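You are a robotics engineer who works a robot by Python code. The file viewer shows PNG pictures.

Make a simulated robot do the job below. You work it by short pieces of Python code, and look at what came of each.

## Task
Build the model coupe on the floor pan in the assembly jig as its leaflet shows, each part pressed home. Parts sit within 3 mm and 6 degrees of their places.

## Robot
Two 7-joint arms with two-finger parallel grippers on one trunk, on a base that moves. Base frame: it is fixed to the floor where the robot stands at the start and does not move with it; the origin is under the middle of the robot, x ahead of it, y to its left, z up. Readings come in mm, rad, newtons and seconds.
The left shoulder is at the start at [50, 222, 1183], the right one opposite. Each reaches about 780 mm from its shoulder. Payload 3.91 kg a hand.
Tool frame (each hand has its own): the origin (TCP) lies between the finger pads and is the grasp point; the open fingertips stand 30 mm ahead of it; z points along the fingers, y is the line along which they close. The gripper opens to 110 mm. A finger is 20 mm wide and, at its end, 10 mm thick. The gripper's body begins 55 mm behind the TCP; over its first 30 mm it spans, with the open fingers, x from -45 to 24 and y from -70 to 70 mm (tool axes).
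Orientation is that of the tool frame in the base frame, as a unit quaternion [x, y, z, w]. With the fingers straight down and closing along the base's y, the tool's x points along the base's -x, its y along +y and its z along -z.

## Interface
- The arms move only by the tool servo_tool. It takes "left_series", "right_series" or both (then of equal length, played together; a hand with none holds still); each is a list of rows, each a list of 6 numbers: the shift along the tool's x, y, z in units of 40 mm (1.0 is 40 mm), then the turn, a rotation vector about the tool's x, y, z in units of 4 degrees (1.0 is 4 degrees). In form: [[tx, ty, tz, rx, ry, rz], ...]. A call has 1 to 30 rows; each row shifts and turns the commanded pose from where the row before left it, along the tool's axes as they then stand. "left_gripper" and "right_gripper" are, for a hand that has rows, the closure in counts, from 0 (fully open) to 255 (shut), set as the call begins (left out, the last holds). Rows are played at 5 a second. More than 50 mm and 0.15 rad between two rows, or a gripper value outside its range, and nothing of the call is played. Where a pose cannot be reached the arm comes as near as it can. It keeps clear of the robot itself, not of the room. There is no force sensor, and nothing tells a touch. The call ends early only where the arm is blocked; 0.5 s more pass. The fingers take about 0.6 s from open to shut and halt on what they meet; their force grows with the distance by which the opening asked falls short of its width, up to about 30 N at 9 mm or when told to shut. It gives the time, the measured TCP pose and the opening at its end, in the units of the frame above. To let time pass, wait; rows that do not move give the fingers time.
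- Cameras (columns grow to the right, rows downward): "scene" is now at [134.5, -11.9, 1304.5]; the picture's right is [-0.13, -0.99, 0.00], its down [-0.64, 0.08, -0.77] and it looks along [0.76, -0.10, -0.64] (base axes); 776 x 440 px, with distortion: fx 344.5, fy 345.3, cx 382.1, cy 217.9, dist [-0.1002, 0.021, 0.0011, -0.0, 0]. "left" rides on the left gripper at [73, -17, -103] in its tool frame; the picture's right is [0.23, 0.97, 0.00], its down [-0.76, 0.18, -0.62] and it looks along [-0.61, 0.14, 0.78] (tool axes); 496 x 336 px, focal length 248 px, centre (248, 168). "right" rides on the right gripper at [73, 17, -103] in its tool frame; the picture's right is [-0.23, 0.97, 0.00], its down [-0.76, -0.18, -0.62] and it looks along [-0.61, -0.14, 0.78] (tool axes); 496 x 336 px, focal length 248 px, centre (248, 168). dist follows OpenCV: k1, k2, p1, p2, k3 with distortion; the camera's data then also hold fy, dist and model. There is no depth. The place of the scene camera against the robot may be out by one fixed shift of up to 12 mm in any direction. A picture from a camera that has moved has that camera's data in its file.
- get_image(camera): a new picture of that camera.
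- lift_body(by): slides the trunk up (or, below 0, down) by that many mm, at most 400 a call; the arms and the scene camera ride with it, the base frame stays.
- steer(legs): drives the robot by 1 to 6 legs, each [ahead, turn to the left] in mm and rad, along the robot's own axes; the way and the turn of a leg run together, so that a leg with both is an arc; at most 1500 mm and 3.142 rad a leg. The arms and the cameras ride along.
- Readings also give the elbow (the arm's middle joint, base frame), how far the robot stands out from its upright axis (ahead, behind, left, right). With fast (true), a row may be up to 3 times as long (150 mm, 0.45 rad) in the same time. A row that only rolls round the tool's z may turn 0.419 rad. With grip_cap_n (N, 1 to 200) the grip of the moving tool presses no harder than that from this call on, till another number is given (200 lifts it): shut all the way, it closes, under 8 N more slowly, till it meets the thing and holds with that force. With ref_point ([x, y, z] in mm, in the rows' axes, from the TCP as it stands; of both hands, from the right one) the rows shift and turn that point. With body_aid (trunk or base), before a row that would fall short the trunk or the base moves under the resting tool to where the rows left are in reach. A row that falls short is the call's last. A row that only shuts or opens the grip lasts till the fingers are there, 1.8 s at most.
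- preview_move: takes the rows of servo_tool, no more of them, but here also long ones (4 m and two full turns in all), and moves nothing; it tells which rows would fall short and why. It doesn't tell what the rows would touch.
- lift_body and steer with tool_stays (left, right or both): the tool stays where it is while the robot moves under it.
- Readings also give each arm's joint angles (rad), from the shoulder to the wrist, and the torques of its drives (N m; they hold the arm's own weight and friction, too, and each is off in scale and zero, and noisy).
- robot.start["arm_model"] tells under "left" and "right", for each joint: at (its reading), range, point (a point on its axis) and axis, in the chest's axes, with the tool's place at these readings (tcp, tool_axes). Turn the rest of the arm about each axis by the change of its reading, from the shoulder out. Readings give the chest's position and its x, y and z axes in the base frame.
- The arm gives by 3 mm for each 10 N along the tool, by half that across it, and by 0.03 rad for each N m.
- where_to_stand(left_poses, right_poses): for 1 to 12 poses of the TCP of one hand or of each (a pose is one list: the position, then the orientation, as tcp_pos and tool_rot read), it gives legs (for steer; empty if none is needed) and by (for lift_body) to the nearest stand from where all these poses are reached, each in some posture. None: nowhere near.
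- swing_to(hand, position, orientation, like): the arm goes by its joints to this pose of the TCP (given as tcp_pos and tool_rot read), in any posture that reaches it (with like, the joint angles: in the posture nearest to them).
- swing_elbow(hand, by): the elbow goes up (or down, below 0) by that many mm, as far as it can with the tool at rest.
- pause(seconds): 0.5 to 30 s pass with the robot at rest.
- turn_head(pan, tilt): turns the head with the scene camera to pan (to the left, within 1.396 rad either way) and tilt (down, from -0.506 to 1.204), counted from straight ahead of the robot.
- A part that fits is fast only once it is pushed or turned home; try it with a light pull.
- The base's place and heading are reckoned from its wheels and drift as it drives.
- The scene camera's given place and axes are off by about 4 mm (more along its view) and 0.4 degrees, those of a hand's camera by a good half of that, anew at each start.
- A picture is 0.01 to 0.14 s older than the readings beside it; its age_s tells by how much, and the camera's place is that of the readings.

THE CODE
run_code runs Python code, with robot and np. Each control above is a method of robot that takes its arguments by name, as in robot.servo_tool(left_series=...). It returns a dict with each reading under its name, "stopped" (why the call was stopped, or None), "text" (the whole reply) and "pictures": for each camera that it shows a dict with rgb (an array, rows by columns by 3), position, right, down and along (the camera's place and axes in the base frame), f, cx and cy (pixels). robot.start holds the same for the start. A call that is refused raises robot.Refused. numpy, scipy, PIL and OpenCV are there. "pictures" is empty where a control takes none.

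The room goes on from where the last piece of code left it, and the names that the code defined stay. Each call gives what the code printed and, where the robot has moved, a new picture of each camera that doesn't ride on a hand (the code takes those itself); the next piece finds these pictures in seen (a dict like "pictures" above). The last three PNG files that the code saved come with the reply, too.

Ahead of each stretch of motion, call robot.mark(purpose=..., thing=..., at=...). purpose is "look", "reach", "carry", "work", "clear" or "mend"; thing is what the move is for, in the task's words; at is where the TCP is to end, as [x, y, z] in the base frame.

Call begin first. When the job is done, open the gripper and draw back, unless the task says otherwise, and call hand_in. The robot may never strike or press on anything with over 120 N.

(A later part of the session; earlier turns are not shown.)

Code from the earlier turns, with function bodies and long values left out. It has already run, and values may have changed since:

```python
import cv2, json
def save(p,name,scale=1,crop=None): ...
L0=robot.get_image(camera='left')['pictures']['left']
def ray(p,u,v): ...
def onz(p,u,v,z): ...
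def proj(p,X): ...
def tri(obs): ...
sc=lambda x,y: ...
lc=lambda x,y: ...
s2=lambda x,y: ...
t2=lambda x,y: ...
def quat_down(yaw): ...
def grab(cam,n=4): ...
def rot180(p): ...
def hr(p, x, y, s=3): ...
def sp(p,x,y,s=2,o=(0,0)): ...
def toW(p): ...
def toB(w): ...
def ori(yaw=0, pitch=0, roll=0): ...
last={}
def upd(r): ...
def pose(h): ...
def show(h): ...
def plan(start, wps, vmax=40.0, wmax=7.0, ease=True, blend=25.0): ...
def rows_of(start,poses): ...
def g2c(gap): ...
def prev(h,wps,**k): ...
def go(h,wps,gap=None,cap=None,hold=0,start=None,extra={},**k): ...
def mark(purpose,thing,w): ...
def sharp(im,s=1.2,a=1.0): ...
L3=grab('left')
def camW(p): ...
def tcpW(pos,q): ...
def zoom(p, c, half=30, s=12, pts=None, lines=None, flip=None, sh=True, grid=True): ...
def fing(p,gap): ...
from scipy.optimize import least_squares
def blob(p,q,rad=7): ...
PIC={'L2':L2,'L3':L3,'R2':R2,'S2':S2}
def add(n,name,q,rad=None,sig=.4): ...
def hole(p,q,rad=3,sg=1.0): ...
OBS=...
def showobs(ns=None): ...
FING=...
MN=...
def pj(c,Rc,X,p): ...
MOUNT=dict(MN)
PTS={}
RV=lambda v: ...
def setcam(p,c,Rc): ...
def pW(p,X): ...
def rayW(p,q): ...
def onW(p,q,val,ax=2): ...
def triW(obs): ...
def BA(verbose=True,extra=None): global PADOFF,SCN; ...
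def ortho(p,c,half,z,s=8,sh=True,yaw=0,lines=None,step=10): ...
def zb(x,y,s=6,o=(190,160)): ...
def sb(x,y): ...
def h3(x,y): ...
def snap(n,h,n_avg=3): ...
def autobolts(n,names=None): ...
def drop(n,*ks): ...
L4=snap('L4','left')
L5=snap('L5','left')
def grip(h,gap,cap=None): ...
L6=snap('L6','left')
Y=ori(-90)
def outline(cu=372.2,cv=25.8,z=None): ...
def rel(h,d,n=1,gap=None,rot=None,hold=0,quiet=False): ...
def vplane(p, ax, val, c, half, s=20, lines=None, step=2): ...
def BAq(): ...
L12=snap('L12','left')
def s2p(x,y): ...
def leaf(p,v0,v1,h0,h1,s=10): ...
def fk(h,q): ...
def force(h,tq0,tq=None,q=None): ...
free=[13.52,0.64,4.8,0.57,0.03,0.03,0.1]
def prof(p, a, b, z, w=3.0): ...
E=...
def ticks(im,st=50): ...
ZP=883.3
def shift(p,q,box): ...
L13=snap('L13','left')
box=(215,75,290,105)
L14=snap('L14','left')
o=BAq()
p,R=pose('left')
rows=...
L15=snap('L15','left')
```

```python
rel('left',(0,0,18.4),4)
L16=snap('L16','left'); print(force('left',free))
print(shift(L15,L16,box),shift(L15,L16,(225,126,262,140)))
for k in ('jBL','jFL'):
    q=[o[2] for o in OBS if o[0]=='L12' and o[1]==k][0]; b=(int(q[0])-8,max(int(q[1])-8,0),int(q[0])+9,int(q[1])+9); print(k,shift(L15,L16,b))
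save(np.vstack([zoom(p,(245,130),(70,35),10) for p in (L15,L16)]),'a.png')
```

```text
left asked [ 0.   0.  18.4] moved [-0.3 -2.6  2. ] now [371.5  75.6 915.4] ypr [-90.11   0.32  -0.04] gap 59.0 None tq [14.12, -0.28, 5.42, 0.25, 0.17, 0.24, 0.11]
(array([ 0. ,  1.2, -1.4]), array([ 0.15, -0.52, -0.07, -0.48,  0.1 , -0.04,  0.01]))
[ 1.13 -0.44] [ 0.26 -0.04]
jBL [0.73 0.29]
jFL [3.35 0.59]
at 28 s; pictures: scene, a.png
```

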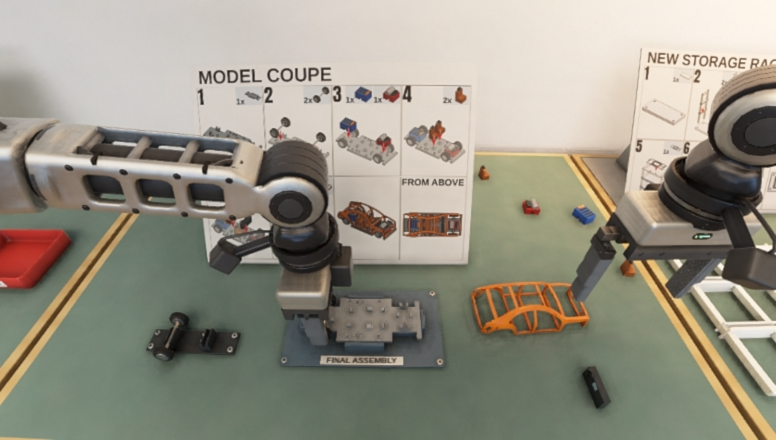

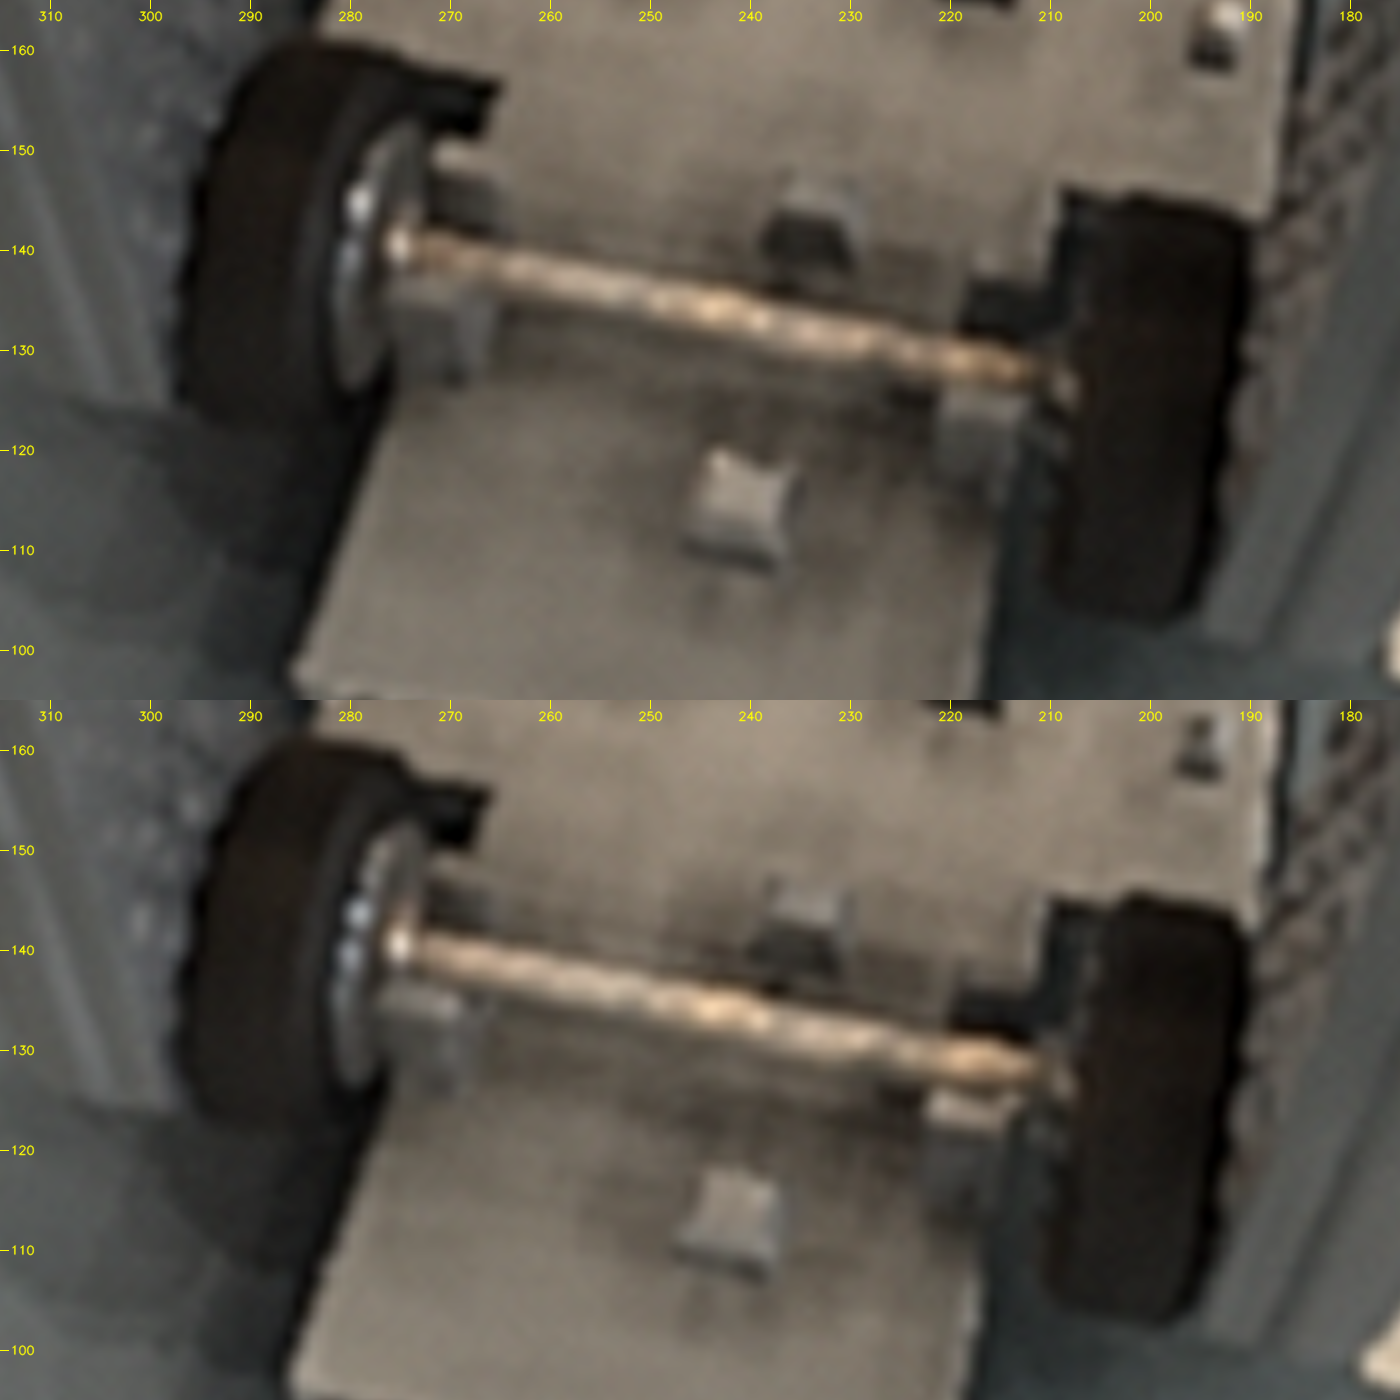

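```python
rel('left',(0.3,0.7,-4),2)
mark("clear","rear axle",(372.3,77.5,945))
grip('left',74)
mark("reach","front axle",(342.6,281.3,902))
p,R=pose('left')
r=go('left',[((p[0],p[1],942),Y)],vmax=25)
L17=snap('L17','left'); S4=snap('S4','scene')
r=go('left',[((343,270,940),Y),((342.6,281.3,925),Y)],vmax=40)
L18=snap('L18','left'); S5=snap('S5','scene')
save(np.hstack([zoom(L17,(245,110),(60,50),7),zoom(S5,(330,320),(30,25),14)]),'a.png'); save(rot180(L18),'b.png',2)
```

```text
left asked [ 0.3  0.7 -4. ] moved [ 1.5  3.3 -2.3] now [373.   78.9 913.1] ypr [-90.19   0.5    0.11] gap 59.0 None tq [11.62, 1.36, 3.46, -0.61, -0.3, 0.23, 0.05]
left W [373.962  78.233 911.4  ] yaw -90.19 pitch 0.50 roll 0.11 gap 73.9 stopped None t 29.3 q [1.536, 0.522, -1.805, 1.946, 1.447, -1.342, -0.14] elb [ 318.075  352.689 1163.7  ]
left W [372.995  78.042 942.4  ] yaw -90.19 pitch -0.16 roll 0.02 gap 73.9 stopped None t 30.2 q [1.587, 0.527, -1.758, 1.967, 1.511, -1.401, -0.138] elb [ 314.324  355.59  1182.6  ]
   err [-0.966 -0.191  0.4  ] [ 0.161 -0.018 -0.186] rows 3 tq [13.7, 1.01, 4.7, -0.3, 0.07, -0.05, 0.08]
left W [340.645 279.485 925.4  ] yaw -89.95 pitch -0.39 roll 0.13 gap 73.9 stopped None t 32.0 q [1.566, 1.236, -1.824, 2.182, 1.414, -1.365, -0.616] elb [ 163.585  497.542 1178.3  ]
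   err [-1.955 -1.815  0.4  ] [ 0.393 -0.126  0.047] rows 7 tq [9.84, 0.66, 4.23, 0.07, -0.08, 0.06, 0.17]
at 32 s; pictures: scene, a.png, b.png
```

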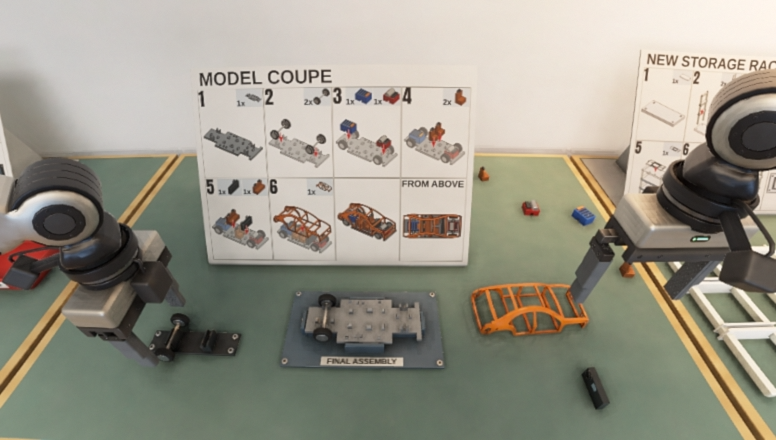

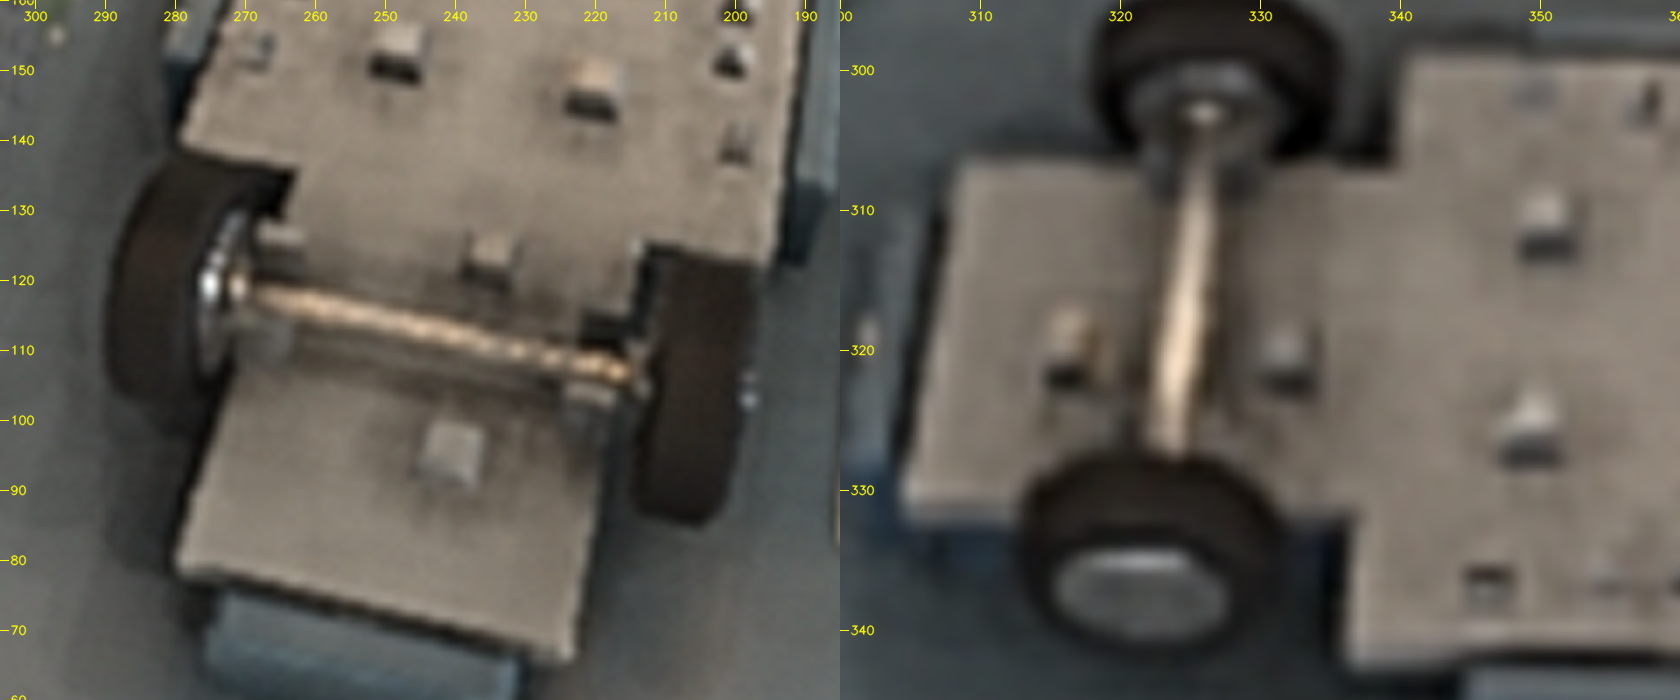

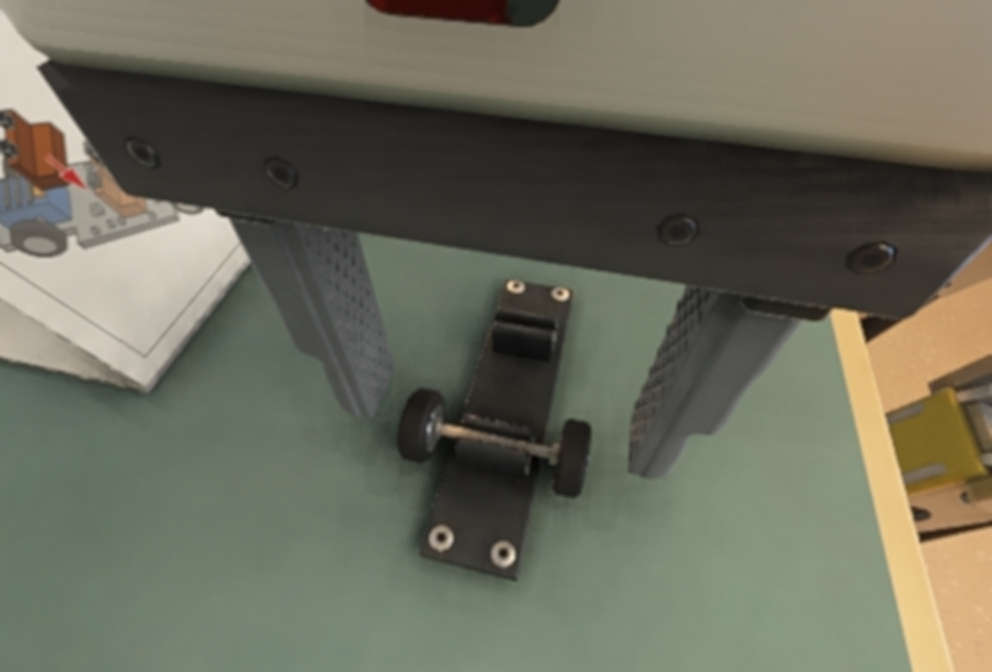

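```python
import inspect
def BA(verbose=True,extra=None):
    names=sorted({o[1] for o in OBS if sum(1 for b in OBS if b[1]==o[1])>1}); pics=sorted({o[0] for o in OBS})
    X0=np.array([PTS[k] if k in PTS else triW([(PIC[o[0]],o[2]) for o in OBS if o[1]==k])[0] for k in names])
    obs={n:[o for o in OBS if o[0]==n and o[1] in names] for n in pics}
    def unpack(x):
        m={h:(MN[h][0]+x[6*i:6*i+3],MN[h][1]*RV(x[6*i+3:6*i+6])) for i,h in enumerate(('left','right'))}
        cams={};k=19
        for n in pics:
            p=PIC[n]; d=x[k:k+6]; k+=6
            if p['cam']=='scene': cams[n]=(p['given'][0]+x[13:16]+d[:3],p['given'][1]*RV(x[16:19])*RV(d[3:]))
            else:
                t,Rt=p['tcp']; t=t+d[:3]; Rt=Rt*RV(d[3:]); mt,mR=m[p['cam']]; p['true']=(t,Rt)
                cams[n]=(t+Rt.apply(mt),Rt*mR)
        return m,cams,dict(zip(names,x[k:].reshape(-1,3)))
    def res(x,rep=False):
        m,cams,P=unpack(x); r=[x[0:3]/2,x[3:6]/.3,x[6:9]/2,x[9:12]/.3,[(x[12]-2)/1.],x[13:16]/8,x[16:19]/.4]; k=19
        for n in pics:
            sc=PIC[n]['cam']=='scene'
            r+=[x[k:k+3]/(2 if sc else np.array([.8,.8,.5])),x[k+3:k+6]/(.2 if sc else .12)]
            if rep: print('  ',n,'dpose',x[k:k+6].round(2))
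            k+=6
        for h in FING:
            e=pj(*m[h],[[a,s*(55+x[12]),30] for (a,s),q in FING[h]],L0)-np.array([q for _,q in FING[h]])
            r.append(e.ravel()/.4)
        for n in pics:
            ob=obs[n]
            if not ob: continue
            e=pj(*cams[n],np.array([P[o[1]] for o in ob]),PIC[n])-np.array([o[2] for o in ob])
            r.append((e/np.array([[o[3]] for o in ob])).ravel())
            if rep and np.abs(e).max()>.4: print('  big',n,{o[1]:tuple(v.round(1).tolist()) for o,v in zip(ob,e)})
        z=np.array([P[g][2] for g in P if g[0] in 'jr' and len(g)==3]); r.append((z-z.mean())/.1)
        return np.concatenate(r)
    x0=np.concatenate([np.zeros(19+6*len(pics)),X0.ravel()])
    s=least_squares(res,x0,loss='soft_l1',f_scale=2.,max_nfev=15); m,cams,P=unpack(s.x)
    MOUNT.update(m); PTS.update(P)
    for n in pics: setcam(PIC[n],*cams[n])
    global SCN,PADOFF; SCN=(s.x[13:16].copy(),RV(s.x[16:19])); PADOFF=s.x[12]
    print('cost %.1f'%s.cost,'mountL',s.x[:6].round(2),'mountR',s.x[6:12].round(2),'pad',s.x[12].round(2),'scene',s.x[13:19].round(2))
    if verbose: res(s.x,True)
    print({k:P[k].round(2).tolist() for k in names})
def loc(n):
    p=PIC[n]; ob=[o for o in OBS if o[0]==n and o[1] in PTS]; sc=p['cam']=='scene'
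    def cam(d):
        if sc: return p['given'][0]+SCN[0]+d[:3],p['given'][1]*SCN[1]*RV(d[3:])
        t,Rt=p['tcp']; t=t+d[:3]; Rt=Rt*RV(d[3:]); p['true']=(t,Rt); return t+Rt.apply(MOUNT[p['cam']][0]),Rt*MOUNT[p['cam']][1]
    def res(d): return np.concatenate([d[:3]/(2 if sc else np.array([.9,.9,.5])),d[3:]/(.2 if sc else .12),((pj(*cam(d),np.array([PTS[o[1]] for o in ob]),p)-np.array([o[2] for o in ob]))/.2).ravel()])
    s=least_squares(res,np.zeros(6)); setcam(p,*cam(s.x)); print(n,'dpose',s.x.round(2),'res',(s.fun[6:]*.2).round(1),'' if sc else p['true'][0].round(2))
OBS[:]=[(a,b,c,.2) for a,b,c,d in OBS if a not in('L8','L11','L12','L13','L6')]
PTS['jFR']=PTS['jFL']+PTS['jBR']-PTS['jBL']
autobolts('L18',['rBL','rFL','rBR','rFR']); autobolts('S5',['jBL','jFL','jBR','jFR','rBR','rFR']); autobolts('L17',['jBL'])
OBS[:]=[(a,b,c,.2) for a,b,c,d in OBS]
BA()
print(L18['true'][0])
save(np.hstack([ortho(p,(342.5,281.4),(33,16),878.7,11,step=5) for p in (L3,L4,L5,L18)]),'a.png')
save(np.hstack([ortho(p,(372.5,77),(33,26),889.5,10,step=5) for p in (L17,S5)]+[ortho(S5,(372.5,77),(33,26),ZP,10,step=5)]),'b.png')
```

```text
rBL [-1.23  2.46]; rFL [-0.44  2.4 ]; rBR [-0.23  1.62]; rFR [-0.07  1.6 ]; 
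jBL [-0.11  0.08]; jFL [-0.08 -0.09]; jBR [ 0.05 -0.16]; jFR [ 0.16 -0.2 ]; rBR [-0.08 -0.15]; rFR [-0.13 -0.02]; 
jBL [ 0.43 -0.34]; 
cost 14.7 mountL [ 1.12  1.55 -1.02  0.07  0.11 -0.09] mountR [ 1.35  0.89  1.29  0.09 -0.   -0.02] pad 1.88 scene [ 0.24 -0.15 -2.18 -0.41  0.18  0.14]
   L10 dpose [-0.09  0.38 -0.07  0.01  0.   -0.04]
   L14 dpose [-1.26 -0.22 -0.11  0.1  -0.01 -0.05]
   L17 dpose [-0.3  -0.37 -0.03  0.01 -0.01  0.  ]
   L18 dpose [ 0.07  1.15 -0.26 -0.    0.06  0.04]
   L2 dpose [-0.02  0.01  0.12  0.01  0.    0.02]
   L3 dpose [ 0.64  0.36 -0.03  0.03  0.01 -0.04]
   L4 dpose [ 0.33  0.12  0.35 -0.03 -0.03 -0.01]
   L5 dpose [ 0.11 -0.27  0.09 -0.   -0.01  0.  ]
   L7 dpose [-0.01 -0.57  0.    0.   -0.01  0.01]
   R2 dpose [ 0.24 -0.19 -0.    0.01 -0.01  0.  ]
   S2 dpose [ 0.19 -0.09 -0.59 -0.08  0.02  0.02]
   S5 dpose [-0.03 -0.03 -0.95 -0.01  0.02  0.02]
{'jBL': [424.68, 125.05, 867.69], 'jBR': [424.44, -73.47, 867.68], 'jFL': [320.53, 125.29, 867.67], 'jFR': [320.25, -73.48, 867.68], 'rBL': [353.34, 313.51, 867.69], 'rBR': [352.69, 200.25, 867.68], 'rFL': [333.05, 313.1, 867.67], 'rFR': [332.73, 200.35, 867.69]}
[340.712 280.636 925.137]
at 32 s; pictures: a.png, b.png
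```

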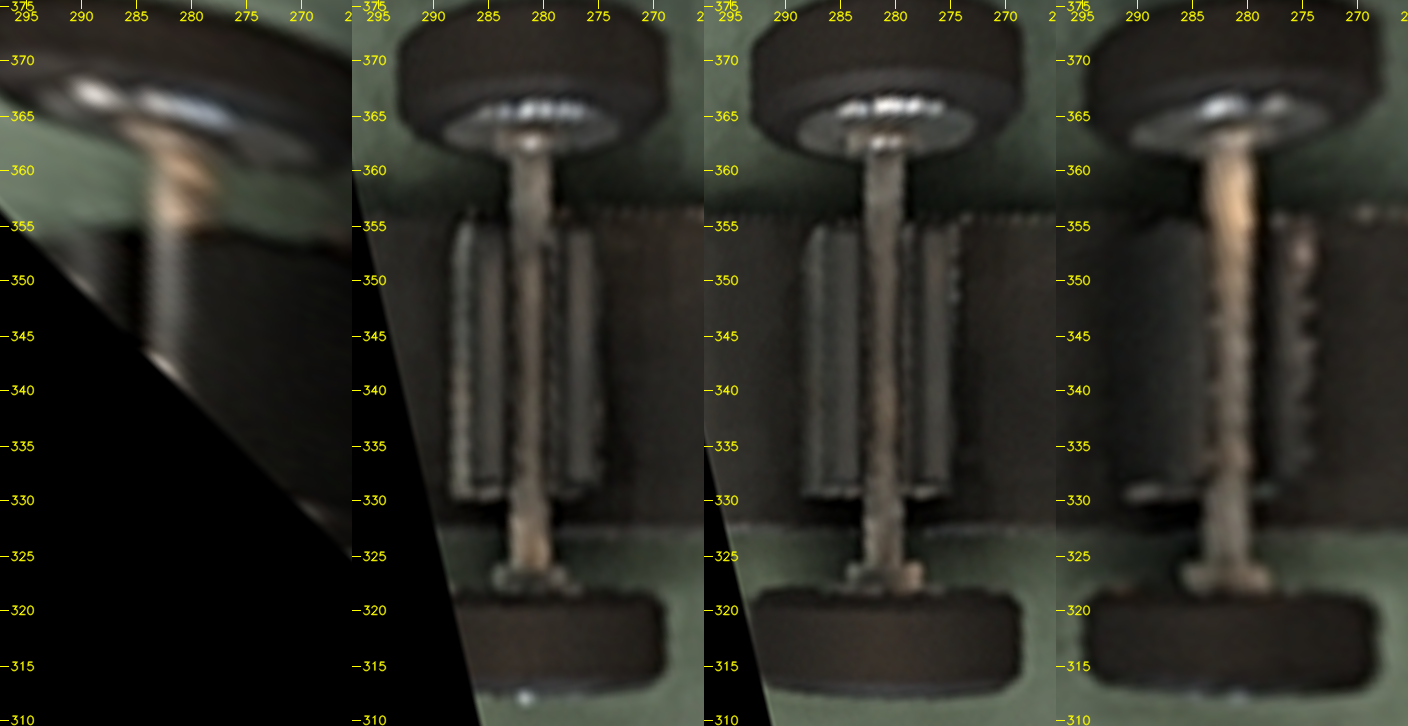

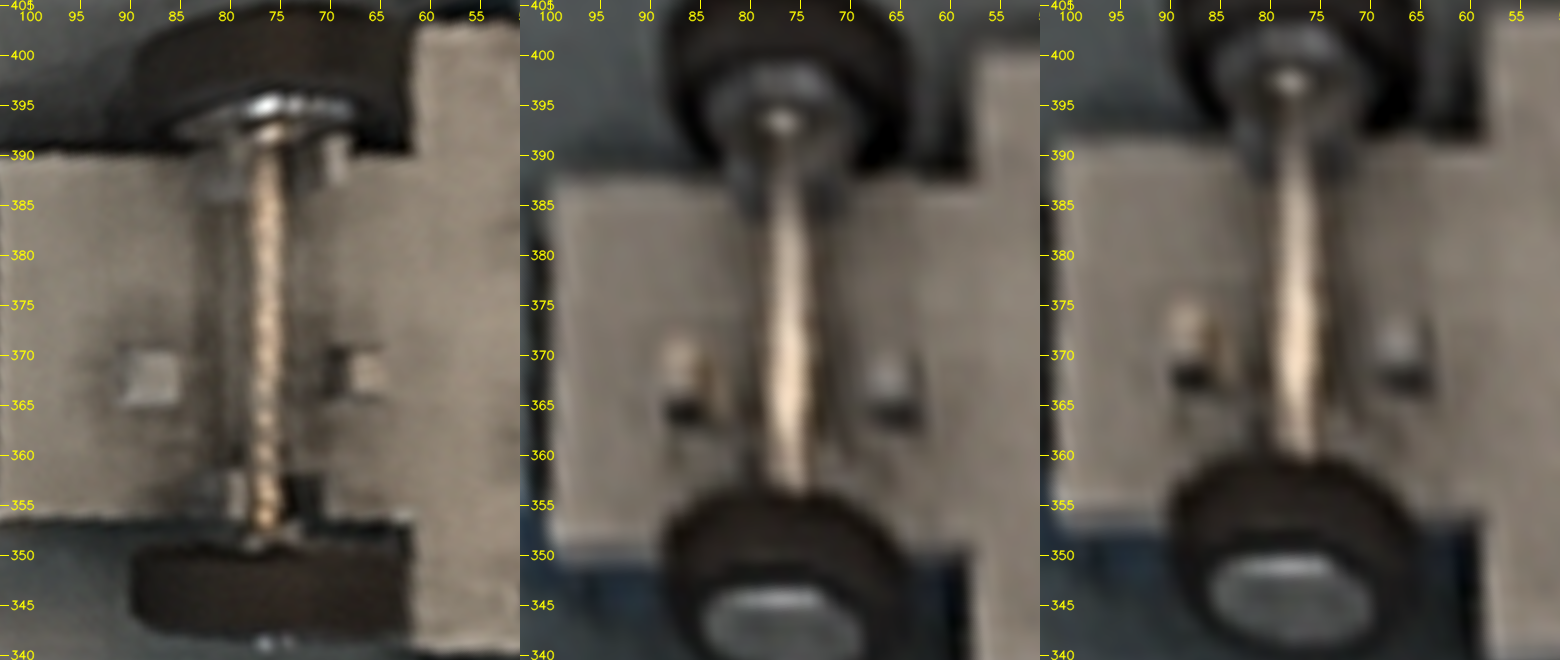

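```python
def true(n): return PIC[n]['true']
r=go('left',[((342.9,281.1,918),Y),((342.9,281.1,902.3),Y)],vmax=14,start=true('L18'))
grip('left',0,28)
L19=snap('L19','left'); autobolts('L19',['rBL','rFL']); loc('L19')
mark("carry","front axle",(372.3,-29.3,913.5))
wp=[((342.9,281.1,922),Y),((347,262,946),Y),((371,-12,946),Y),((372.3,-29.3,924),Y)]
print(prev('left',wp))
r=go('left',wp,start=true('L19'),vmax=38)
L20=snap('L20','left'); S6=snap('S6','scene')
save(rot180(L20),'a.png',3); save(np.hstack([zoom(p,(245,130),(70,45),6) for p in (L6,L19)]),'b.png')
```

```text
left W [342.617 279.14  902.7  ] yaw -89.86 pitch 0.09 roll 0.07 gap 73.9 stopped None t 33.1 q [1.546, 1.218, -1.887, 2.15, 1.372, -1.292, -0.614] elb [ 167.141  494.685 1176.4  ]
   err [-0.283 -1.96   0.4  ] [-0.09  -0.072  0.136] rows 3 tq [9.43, 1.19, 4.07, 0.74, -0.14, 0.13, 0.09]
left W [342.253 280.248 901.4  ] yaw -89.70 pitch 0.37 roll -0.29 gap 59.1 stopped None t 34.1 q [1.543, 1.213, -1.883, 2.143, 1.382, -1.293, -0.62] elb [ 165.716  491.112 1174.   ]
rBL [-1.97  0.73]; rFL [-1.39  0.14]; 
L19 dpose [ 0.83  0.51  0.27  0.01  0.01 -0.07] res [ 0.3 -0.3 -0.2  0.3] [343.09 280.76 901.67]
every row is in reach
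left W [371.655 -28.705 925.1  ] yaw -89.86 pitch 0.11 roll 0.23 gap 59.1 stopped None t 36.8 q [1.534, 0.166, -1.754, 1.712, 1.504, -1.388, -0.019] elb [ 344.893  256.168 1168.   ]
   err [-0.645  0.595  1.1  ] [-0.108 -0.233  0.136] rows 11 tq [14.57, 0.59, 5.32, 0.39, -0.08, 0.11, 0.11]
at 37 s; pictures: scene, a.png, b.png
```

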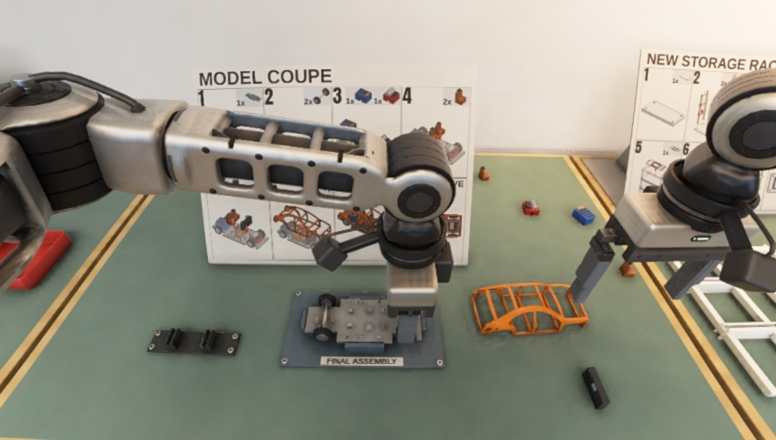

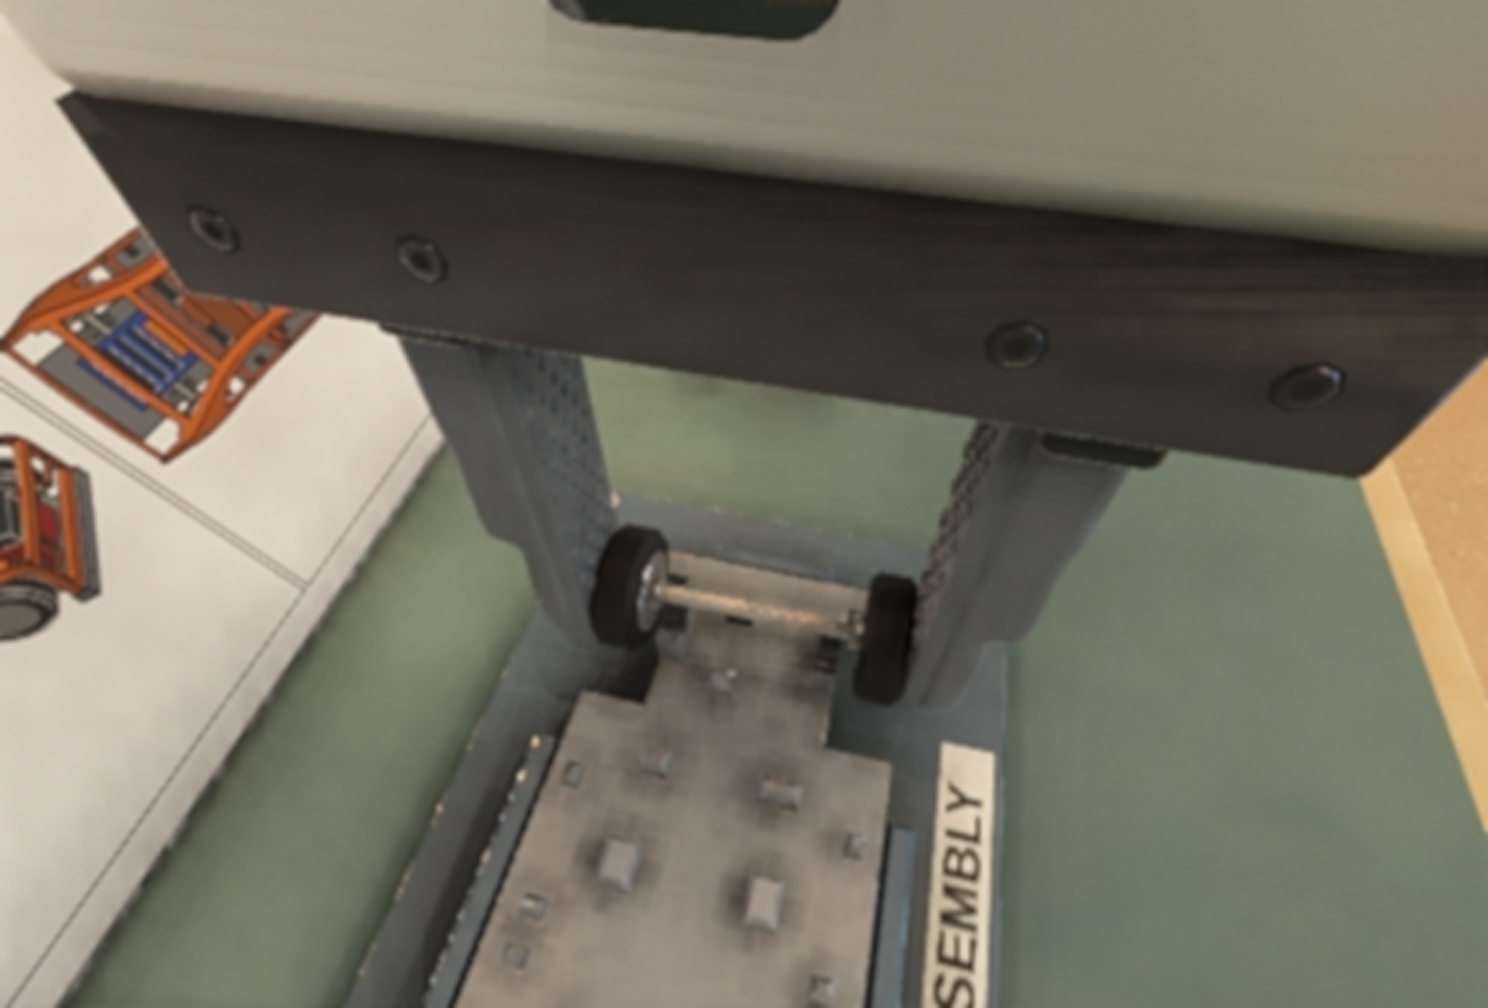

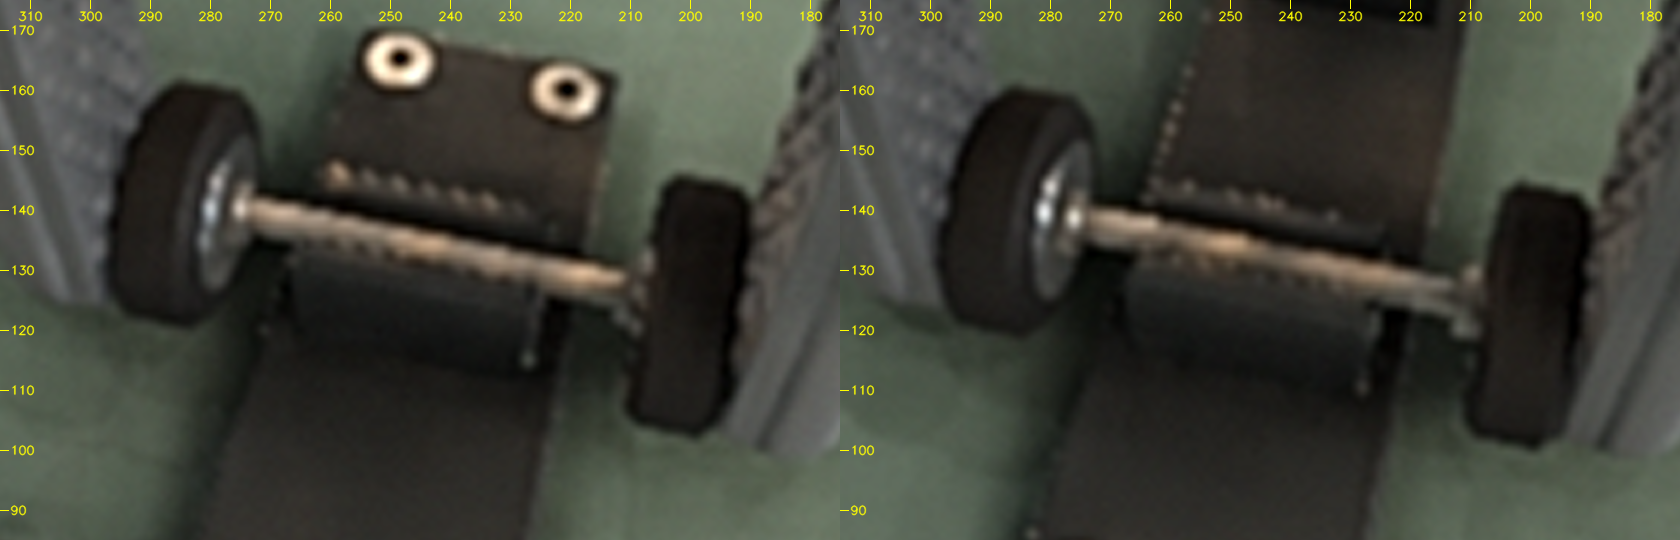

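```python
ZP=883.5
autobolts('S6',['jBL','jFL','jFR','rBR','rFR','rBL','rFL']); loc('S6')
E2={'sillFar':((404.7,-8),(404.7,30),0),'sillNear':((340.3,-8),(340.3,30),0),'narrowFar':((391.4,-15),(391.4,-21),0),'narrowNear':((353.7,-15),(353.7,-21),0),'sillFrontN':((343,-13),(351,-13),1),'sillFrontF':((394,-13),(402,-13),1),'front':((355,-51),(385,-51),1)}
for k,(a,b,ax) in E2.items(): print(k,' '.join('%s %.2f'%(n,prof(PIC[n],a,b,ZP)[ax]) for n in ('L3','S2','S5','L20')))
t,Rt=L20['tcp']; ax=np.array([t+Rt.apply([.5,y,23.3]) for y in(-20,20)]); print(ax)
save(zoom(L20,(245,125),(70,45),10,lines=[pW(L20,ax)]),'a.png')
save(ortho(L20,(372.5,-5),(40,52),ZP,12,lines=[outline(372.5,25.6)]),'b.png')
save(leaf(L20,-25,-135,25,85,13),'c.png')
```

```text
jBL [-0.24 -0.47]; jFL [-0.2  -0.59]; jFR [-0.03 -0.5 ]; rBR [-0.27 -0.41]; rFR [-0.37 -0.4 ]; rBL [-0.14 -0.74]; rFL [-0.35 -0.31]; 
S6 dpose [-0.07 -0.32 -0.78 -0.03 -0.01  0.01] res [ 0.1 -0.  -0.   0.1 -0.   0.   0.  -0.1  0.1 -0.1 -0.1  0.3  0.  -0.2] 
sillFar L3 404.48 S2 403.36 S5 403.72 L20 404.62
sillNear L3 340.13 S2 340.43 S5 340.68 L20 339.92
narrowFar L3 390.81 S2 390.57 S5 391.02 L20 390.82
narrowNear L3 352.87 S2 352.40 S5 353.30 L20 353.30
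sillFrontN L3 -12.24 S2 -12.52 S5 -12.84 L20 -11.04
sillFrontF L3 -10.75 S2 -12.51 S5 -12.80 L20 -11.51
front L3 -50.22 S2 -50.52 S5 -50.79 L20 -49.29
[[351.746 -28.265 901.721]
 [391.746 -28.168 901.879]]
at 37 s; pictures: a.png, b.png, c.png
```

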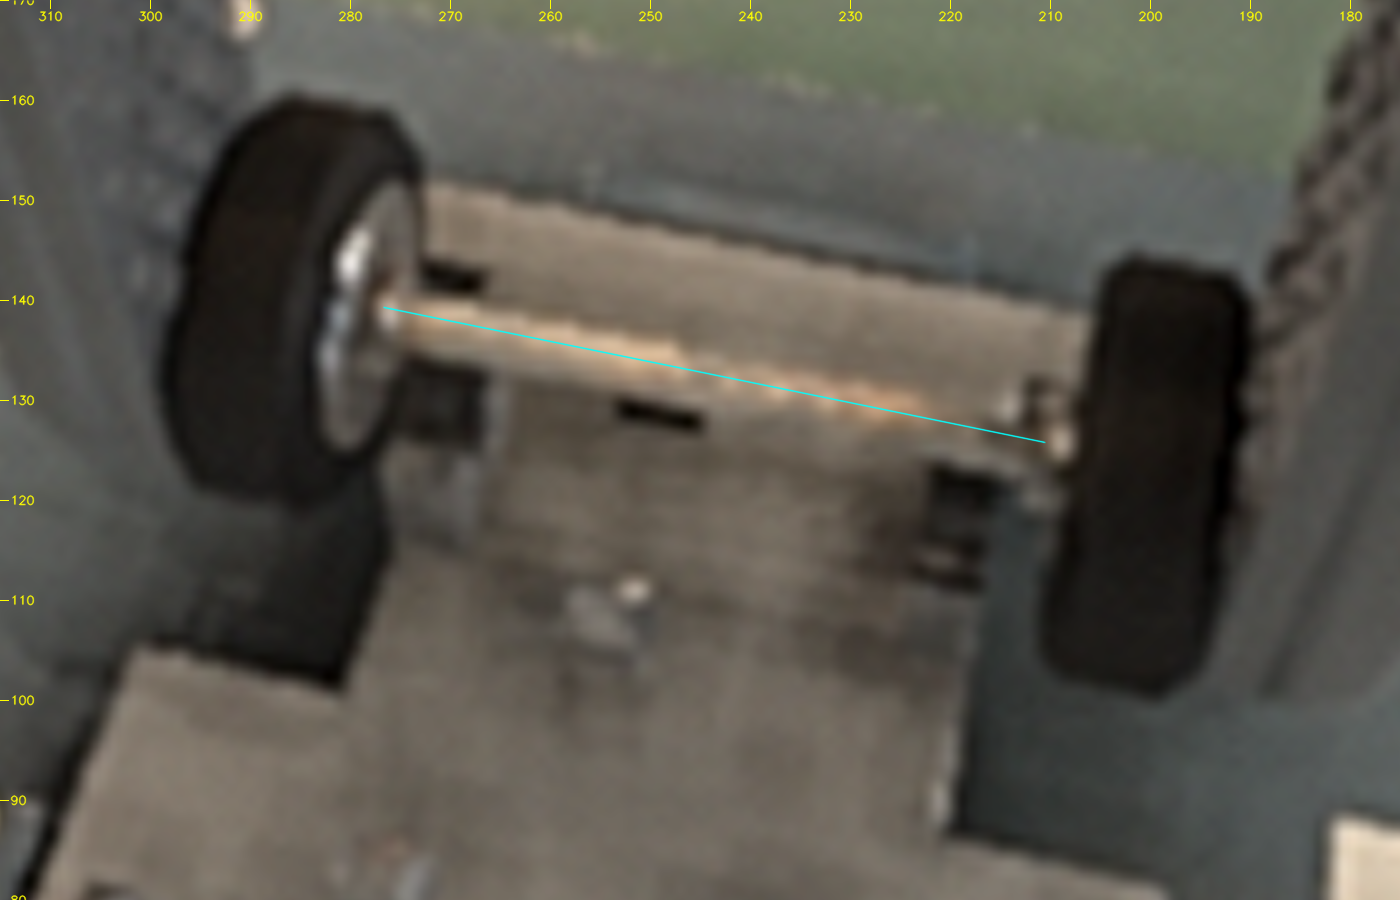

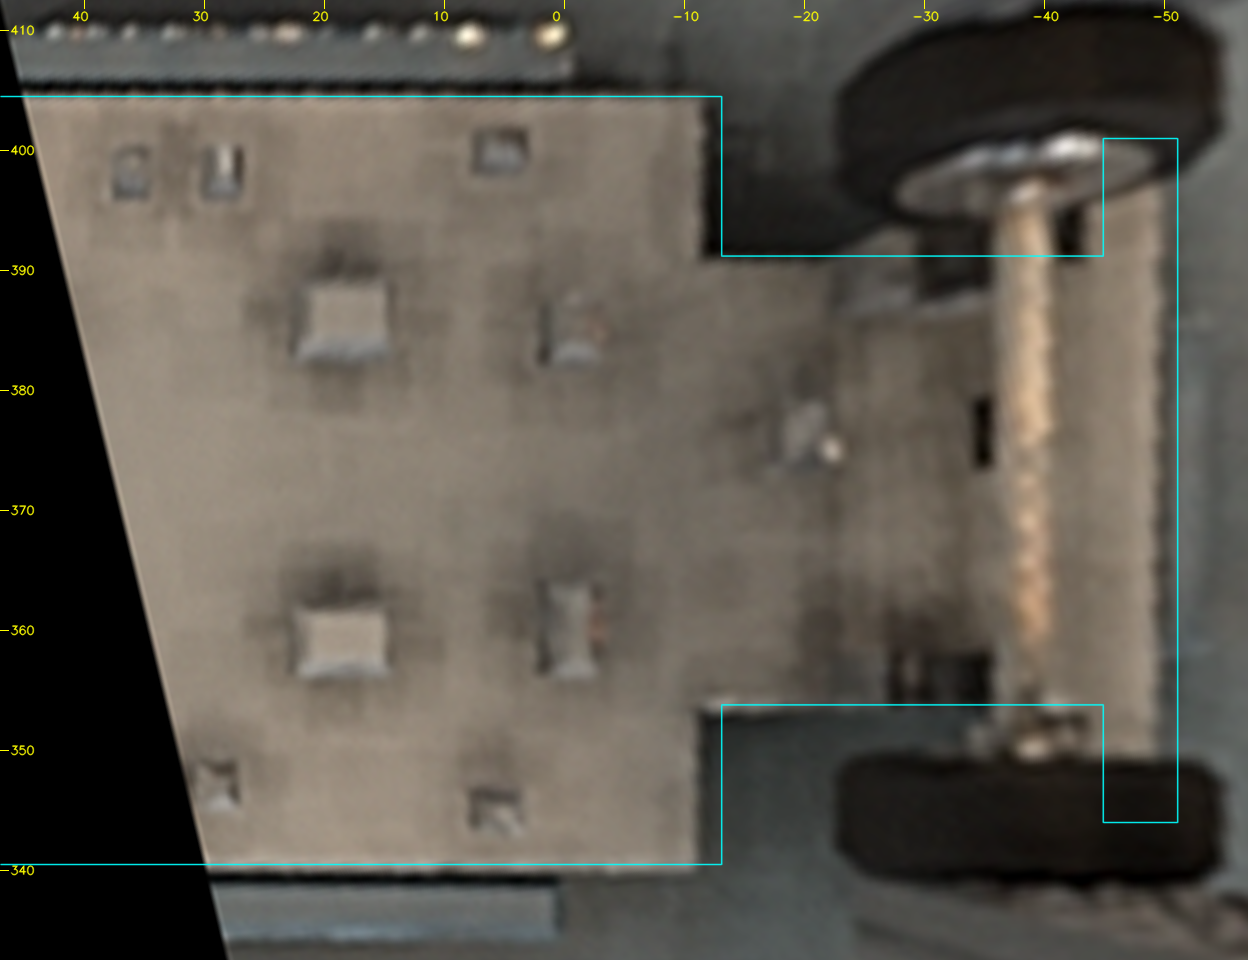

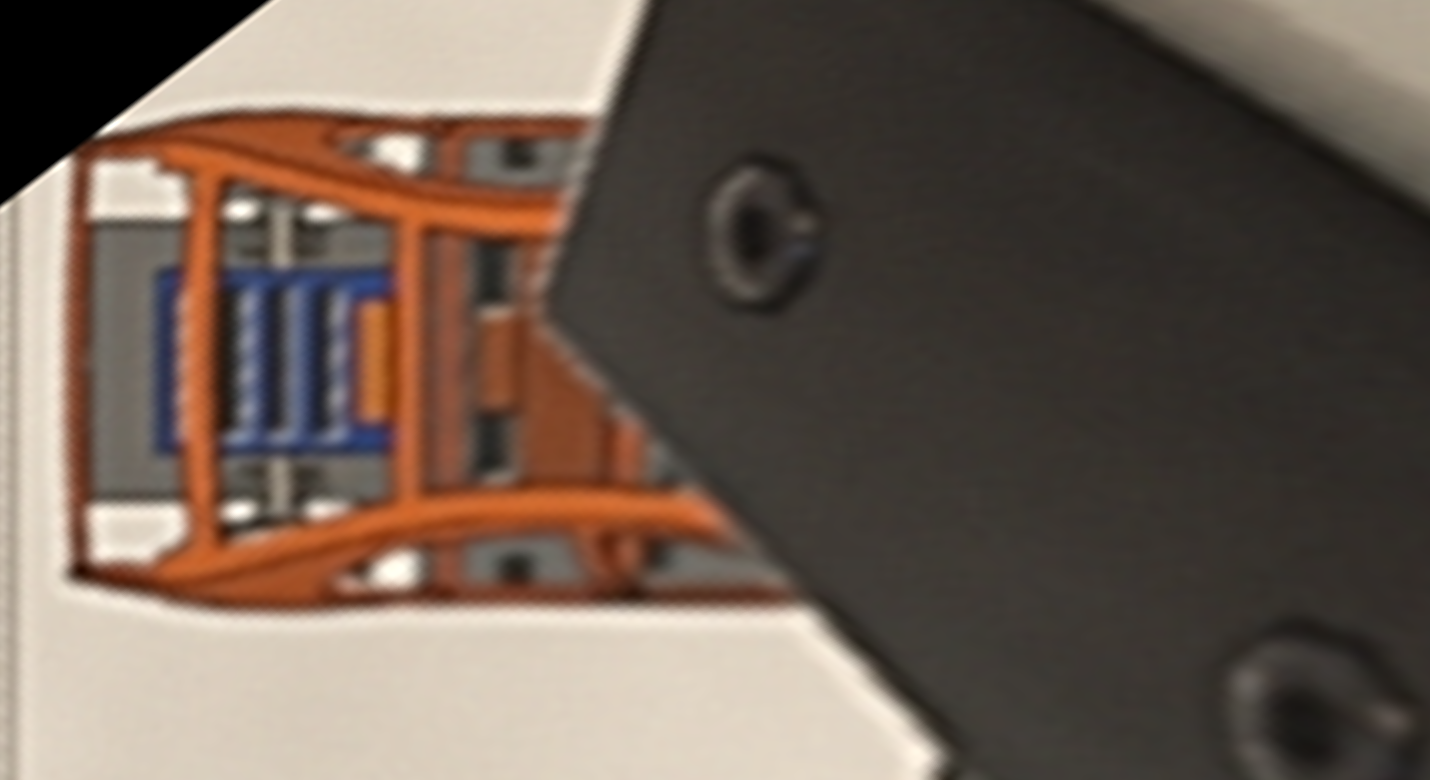

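```python
def steps(h,ds,gap=None,cap=None,R=None):
    p,R0=pose(h); R=R or R0
    rows=[(R.inv().apply(np.array(d[:3],float))/40).tolist()+([0,0,0] if len(d)==3 else (R.inv().apply(np.array(d[3:],float))/4).tolist()) for d in ds]
    a={h+'_series':rows}
    if gap is not None: a[h+'_gripper']=g2c(gap)
    if cap: a['grip_cap_n']=cap
    upd(robot.servo_tool(**a)); show(h); print('   asked',np.sum([d[:3] for d in ds],0),'moved',(pose(h)[0]-p).round(1),'tq',last[h+'_joint torques'])
free=last['left_joint torques']
steps('left',[[.35,.7,-3],[0,0,-4],[0,0,-4],[0,0,-4],[0,0,-3],[0,0,-3],[0,0,0]],R=Y)
print(force('left',free))
L21=snap('L21','left')
save(np.vstack([zoom(p,(245,130),(70,35),10) for p in (L15,L21)]),'a.png')
```

```text
left W [372.759 -29.262 912.8  ] yaw -89.79 pitch 0.23 roll 0.63 gap 59.1 stopped None t 38.2 q [1.508, 0.164, -1.772, 1.7, 1.47, -1.367, -0.021] elb [ 344.869  250.636 1160.   ]
   asked [  0.35   0.7  -21.  ] moved [  1.1  -0.6 -12.3] tq [7.29, -0.67, 0.45, -0.19, 0.12, 0.61, 0.09]
(array([ 0.8,  2.7, 19.9]), array([-0.61, -0.44,  0.44, -0.57, -0.02, -0.07, -0.02]))
at 38 s; pictures: scene, a.png
```

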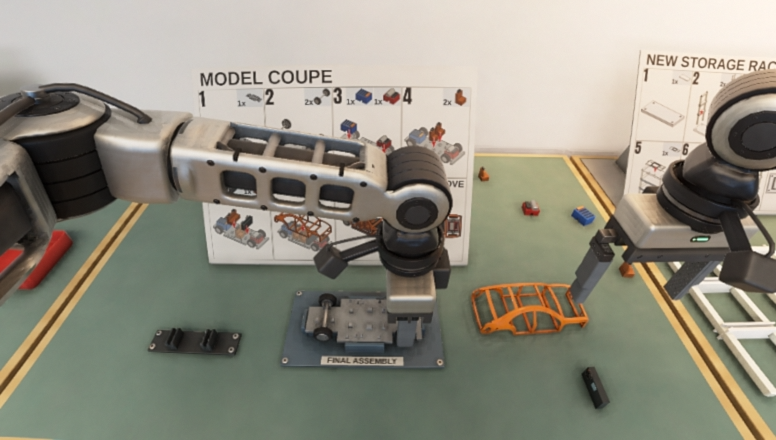

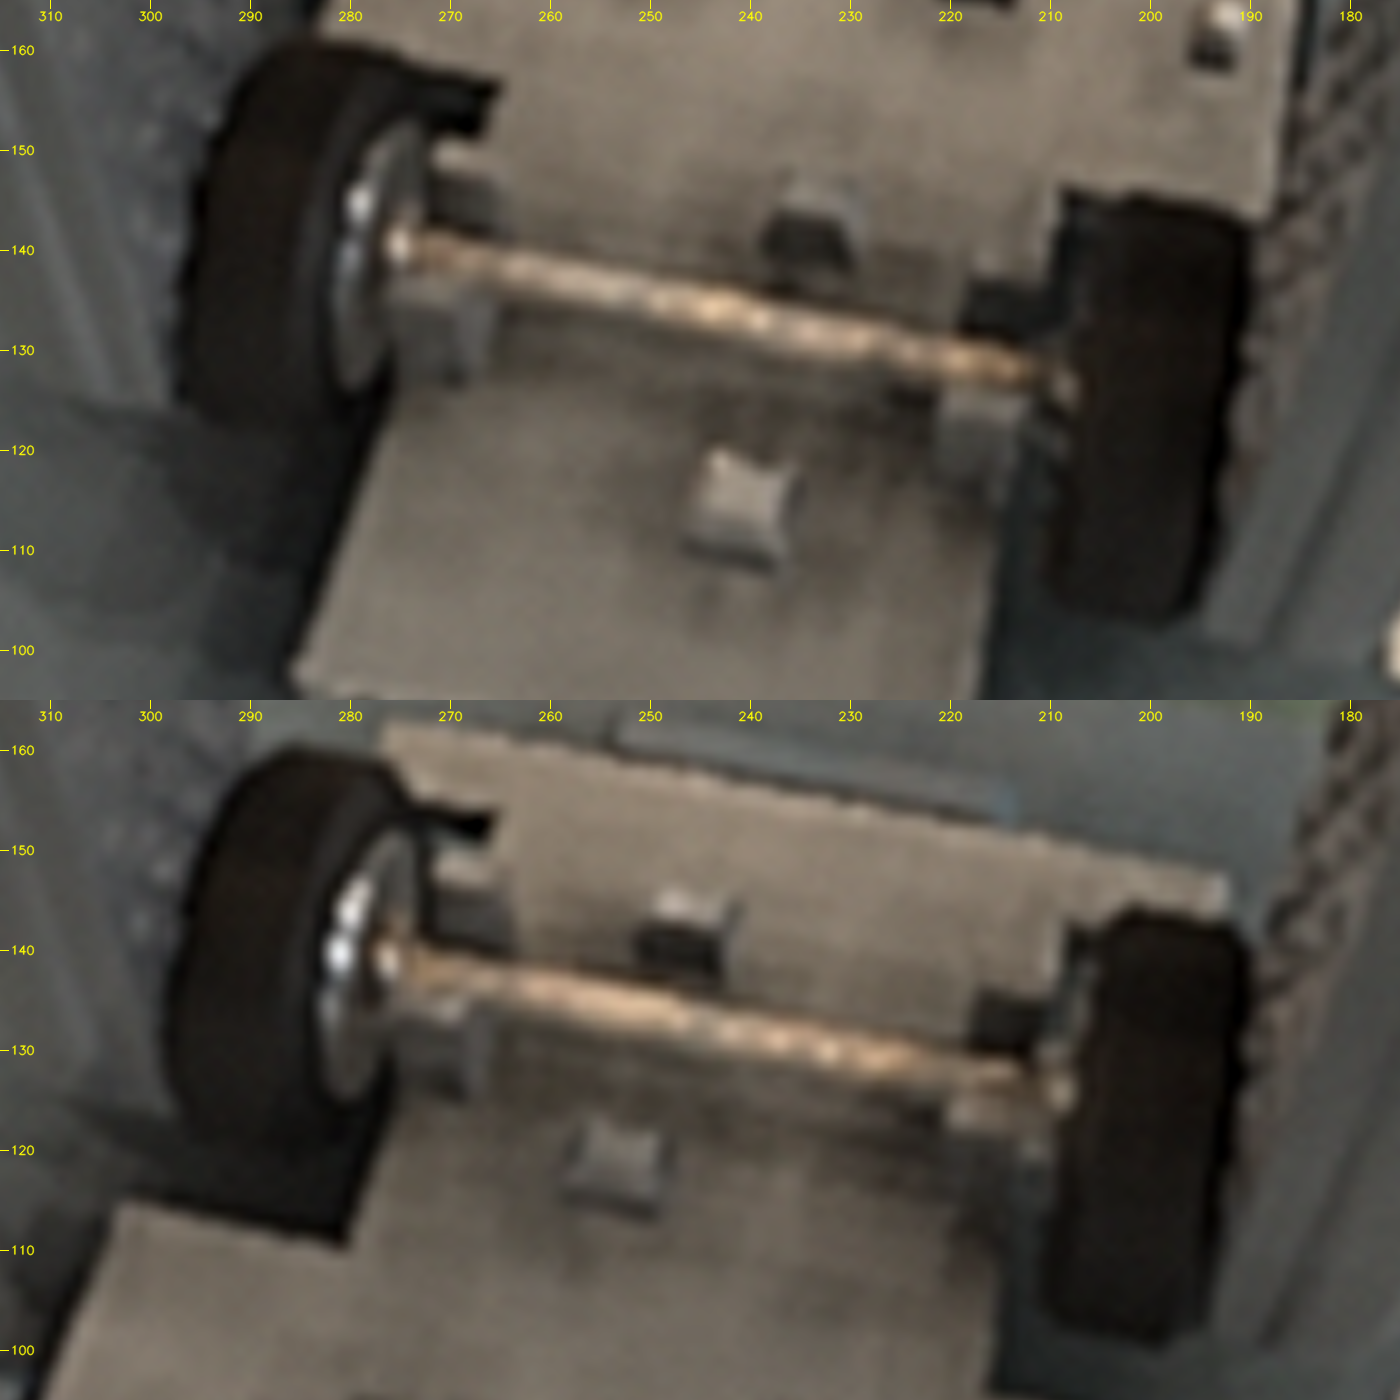

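```python
mark("work","front axle",(372.3,-28.7,915))
steps('left',[[0,0,4],[0,0,4],[-.2,0,2.7]],R=Y)
print(force('left',free))
L22=snap('L22','left')
print(shift(L21,L22,(240,100,300,125)),shift(L21,L22,(205,138,265,162)),shift(L21,L22,(120,20,200,90)))
save(np.vstack([zoom(p,(245,130),(70,35),10) for p in (L21,L22)]),'a.png')
```

```text
left W [372.913 -28.58  914.6  ] yaw -89.79 pitch 0.02 roll 0.16 gap 59.1 stopped None t 39.2 q [1.511, 0.166, -1.763, 1.703, 1.482, -1.377, -0.024] elb [ 343.467  254.851 1160.8  ]
   asked [-0.2  0.  10.7] moved [0.2 0.7 1.8] tq [14.58, -0.1, 5.15, -0.14, 0.06, -0.05, 0.09]
(array([ 0.4, -0.5, -0.1]), array([ 0.1 , -0.73, -0.06, -0.66,  0.05, -0.06, -0.02]))
[ 0.14 -1.72] [ 0.34 -1.31] [ 2.34 -0.33]
at 39 s; pictures: scene, a.png
```

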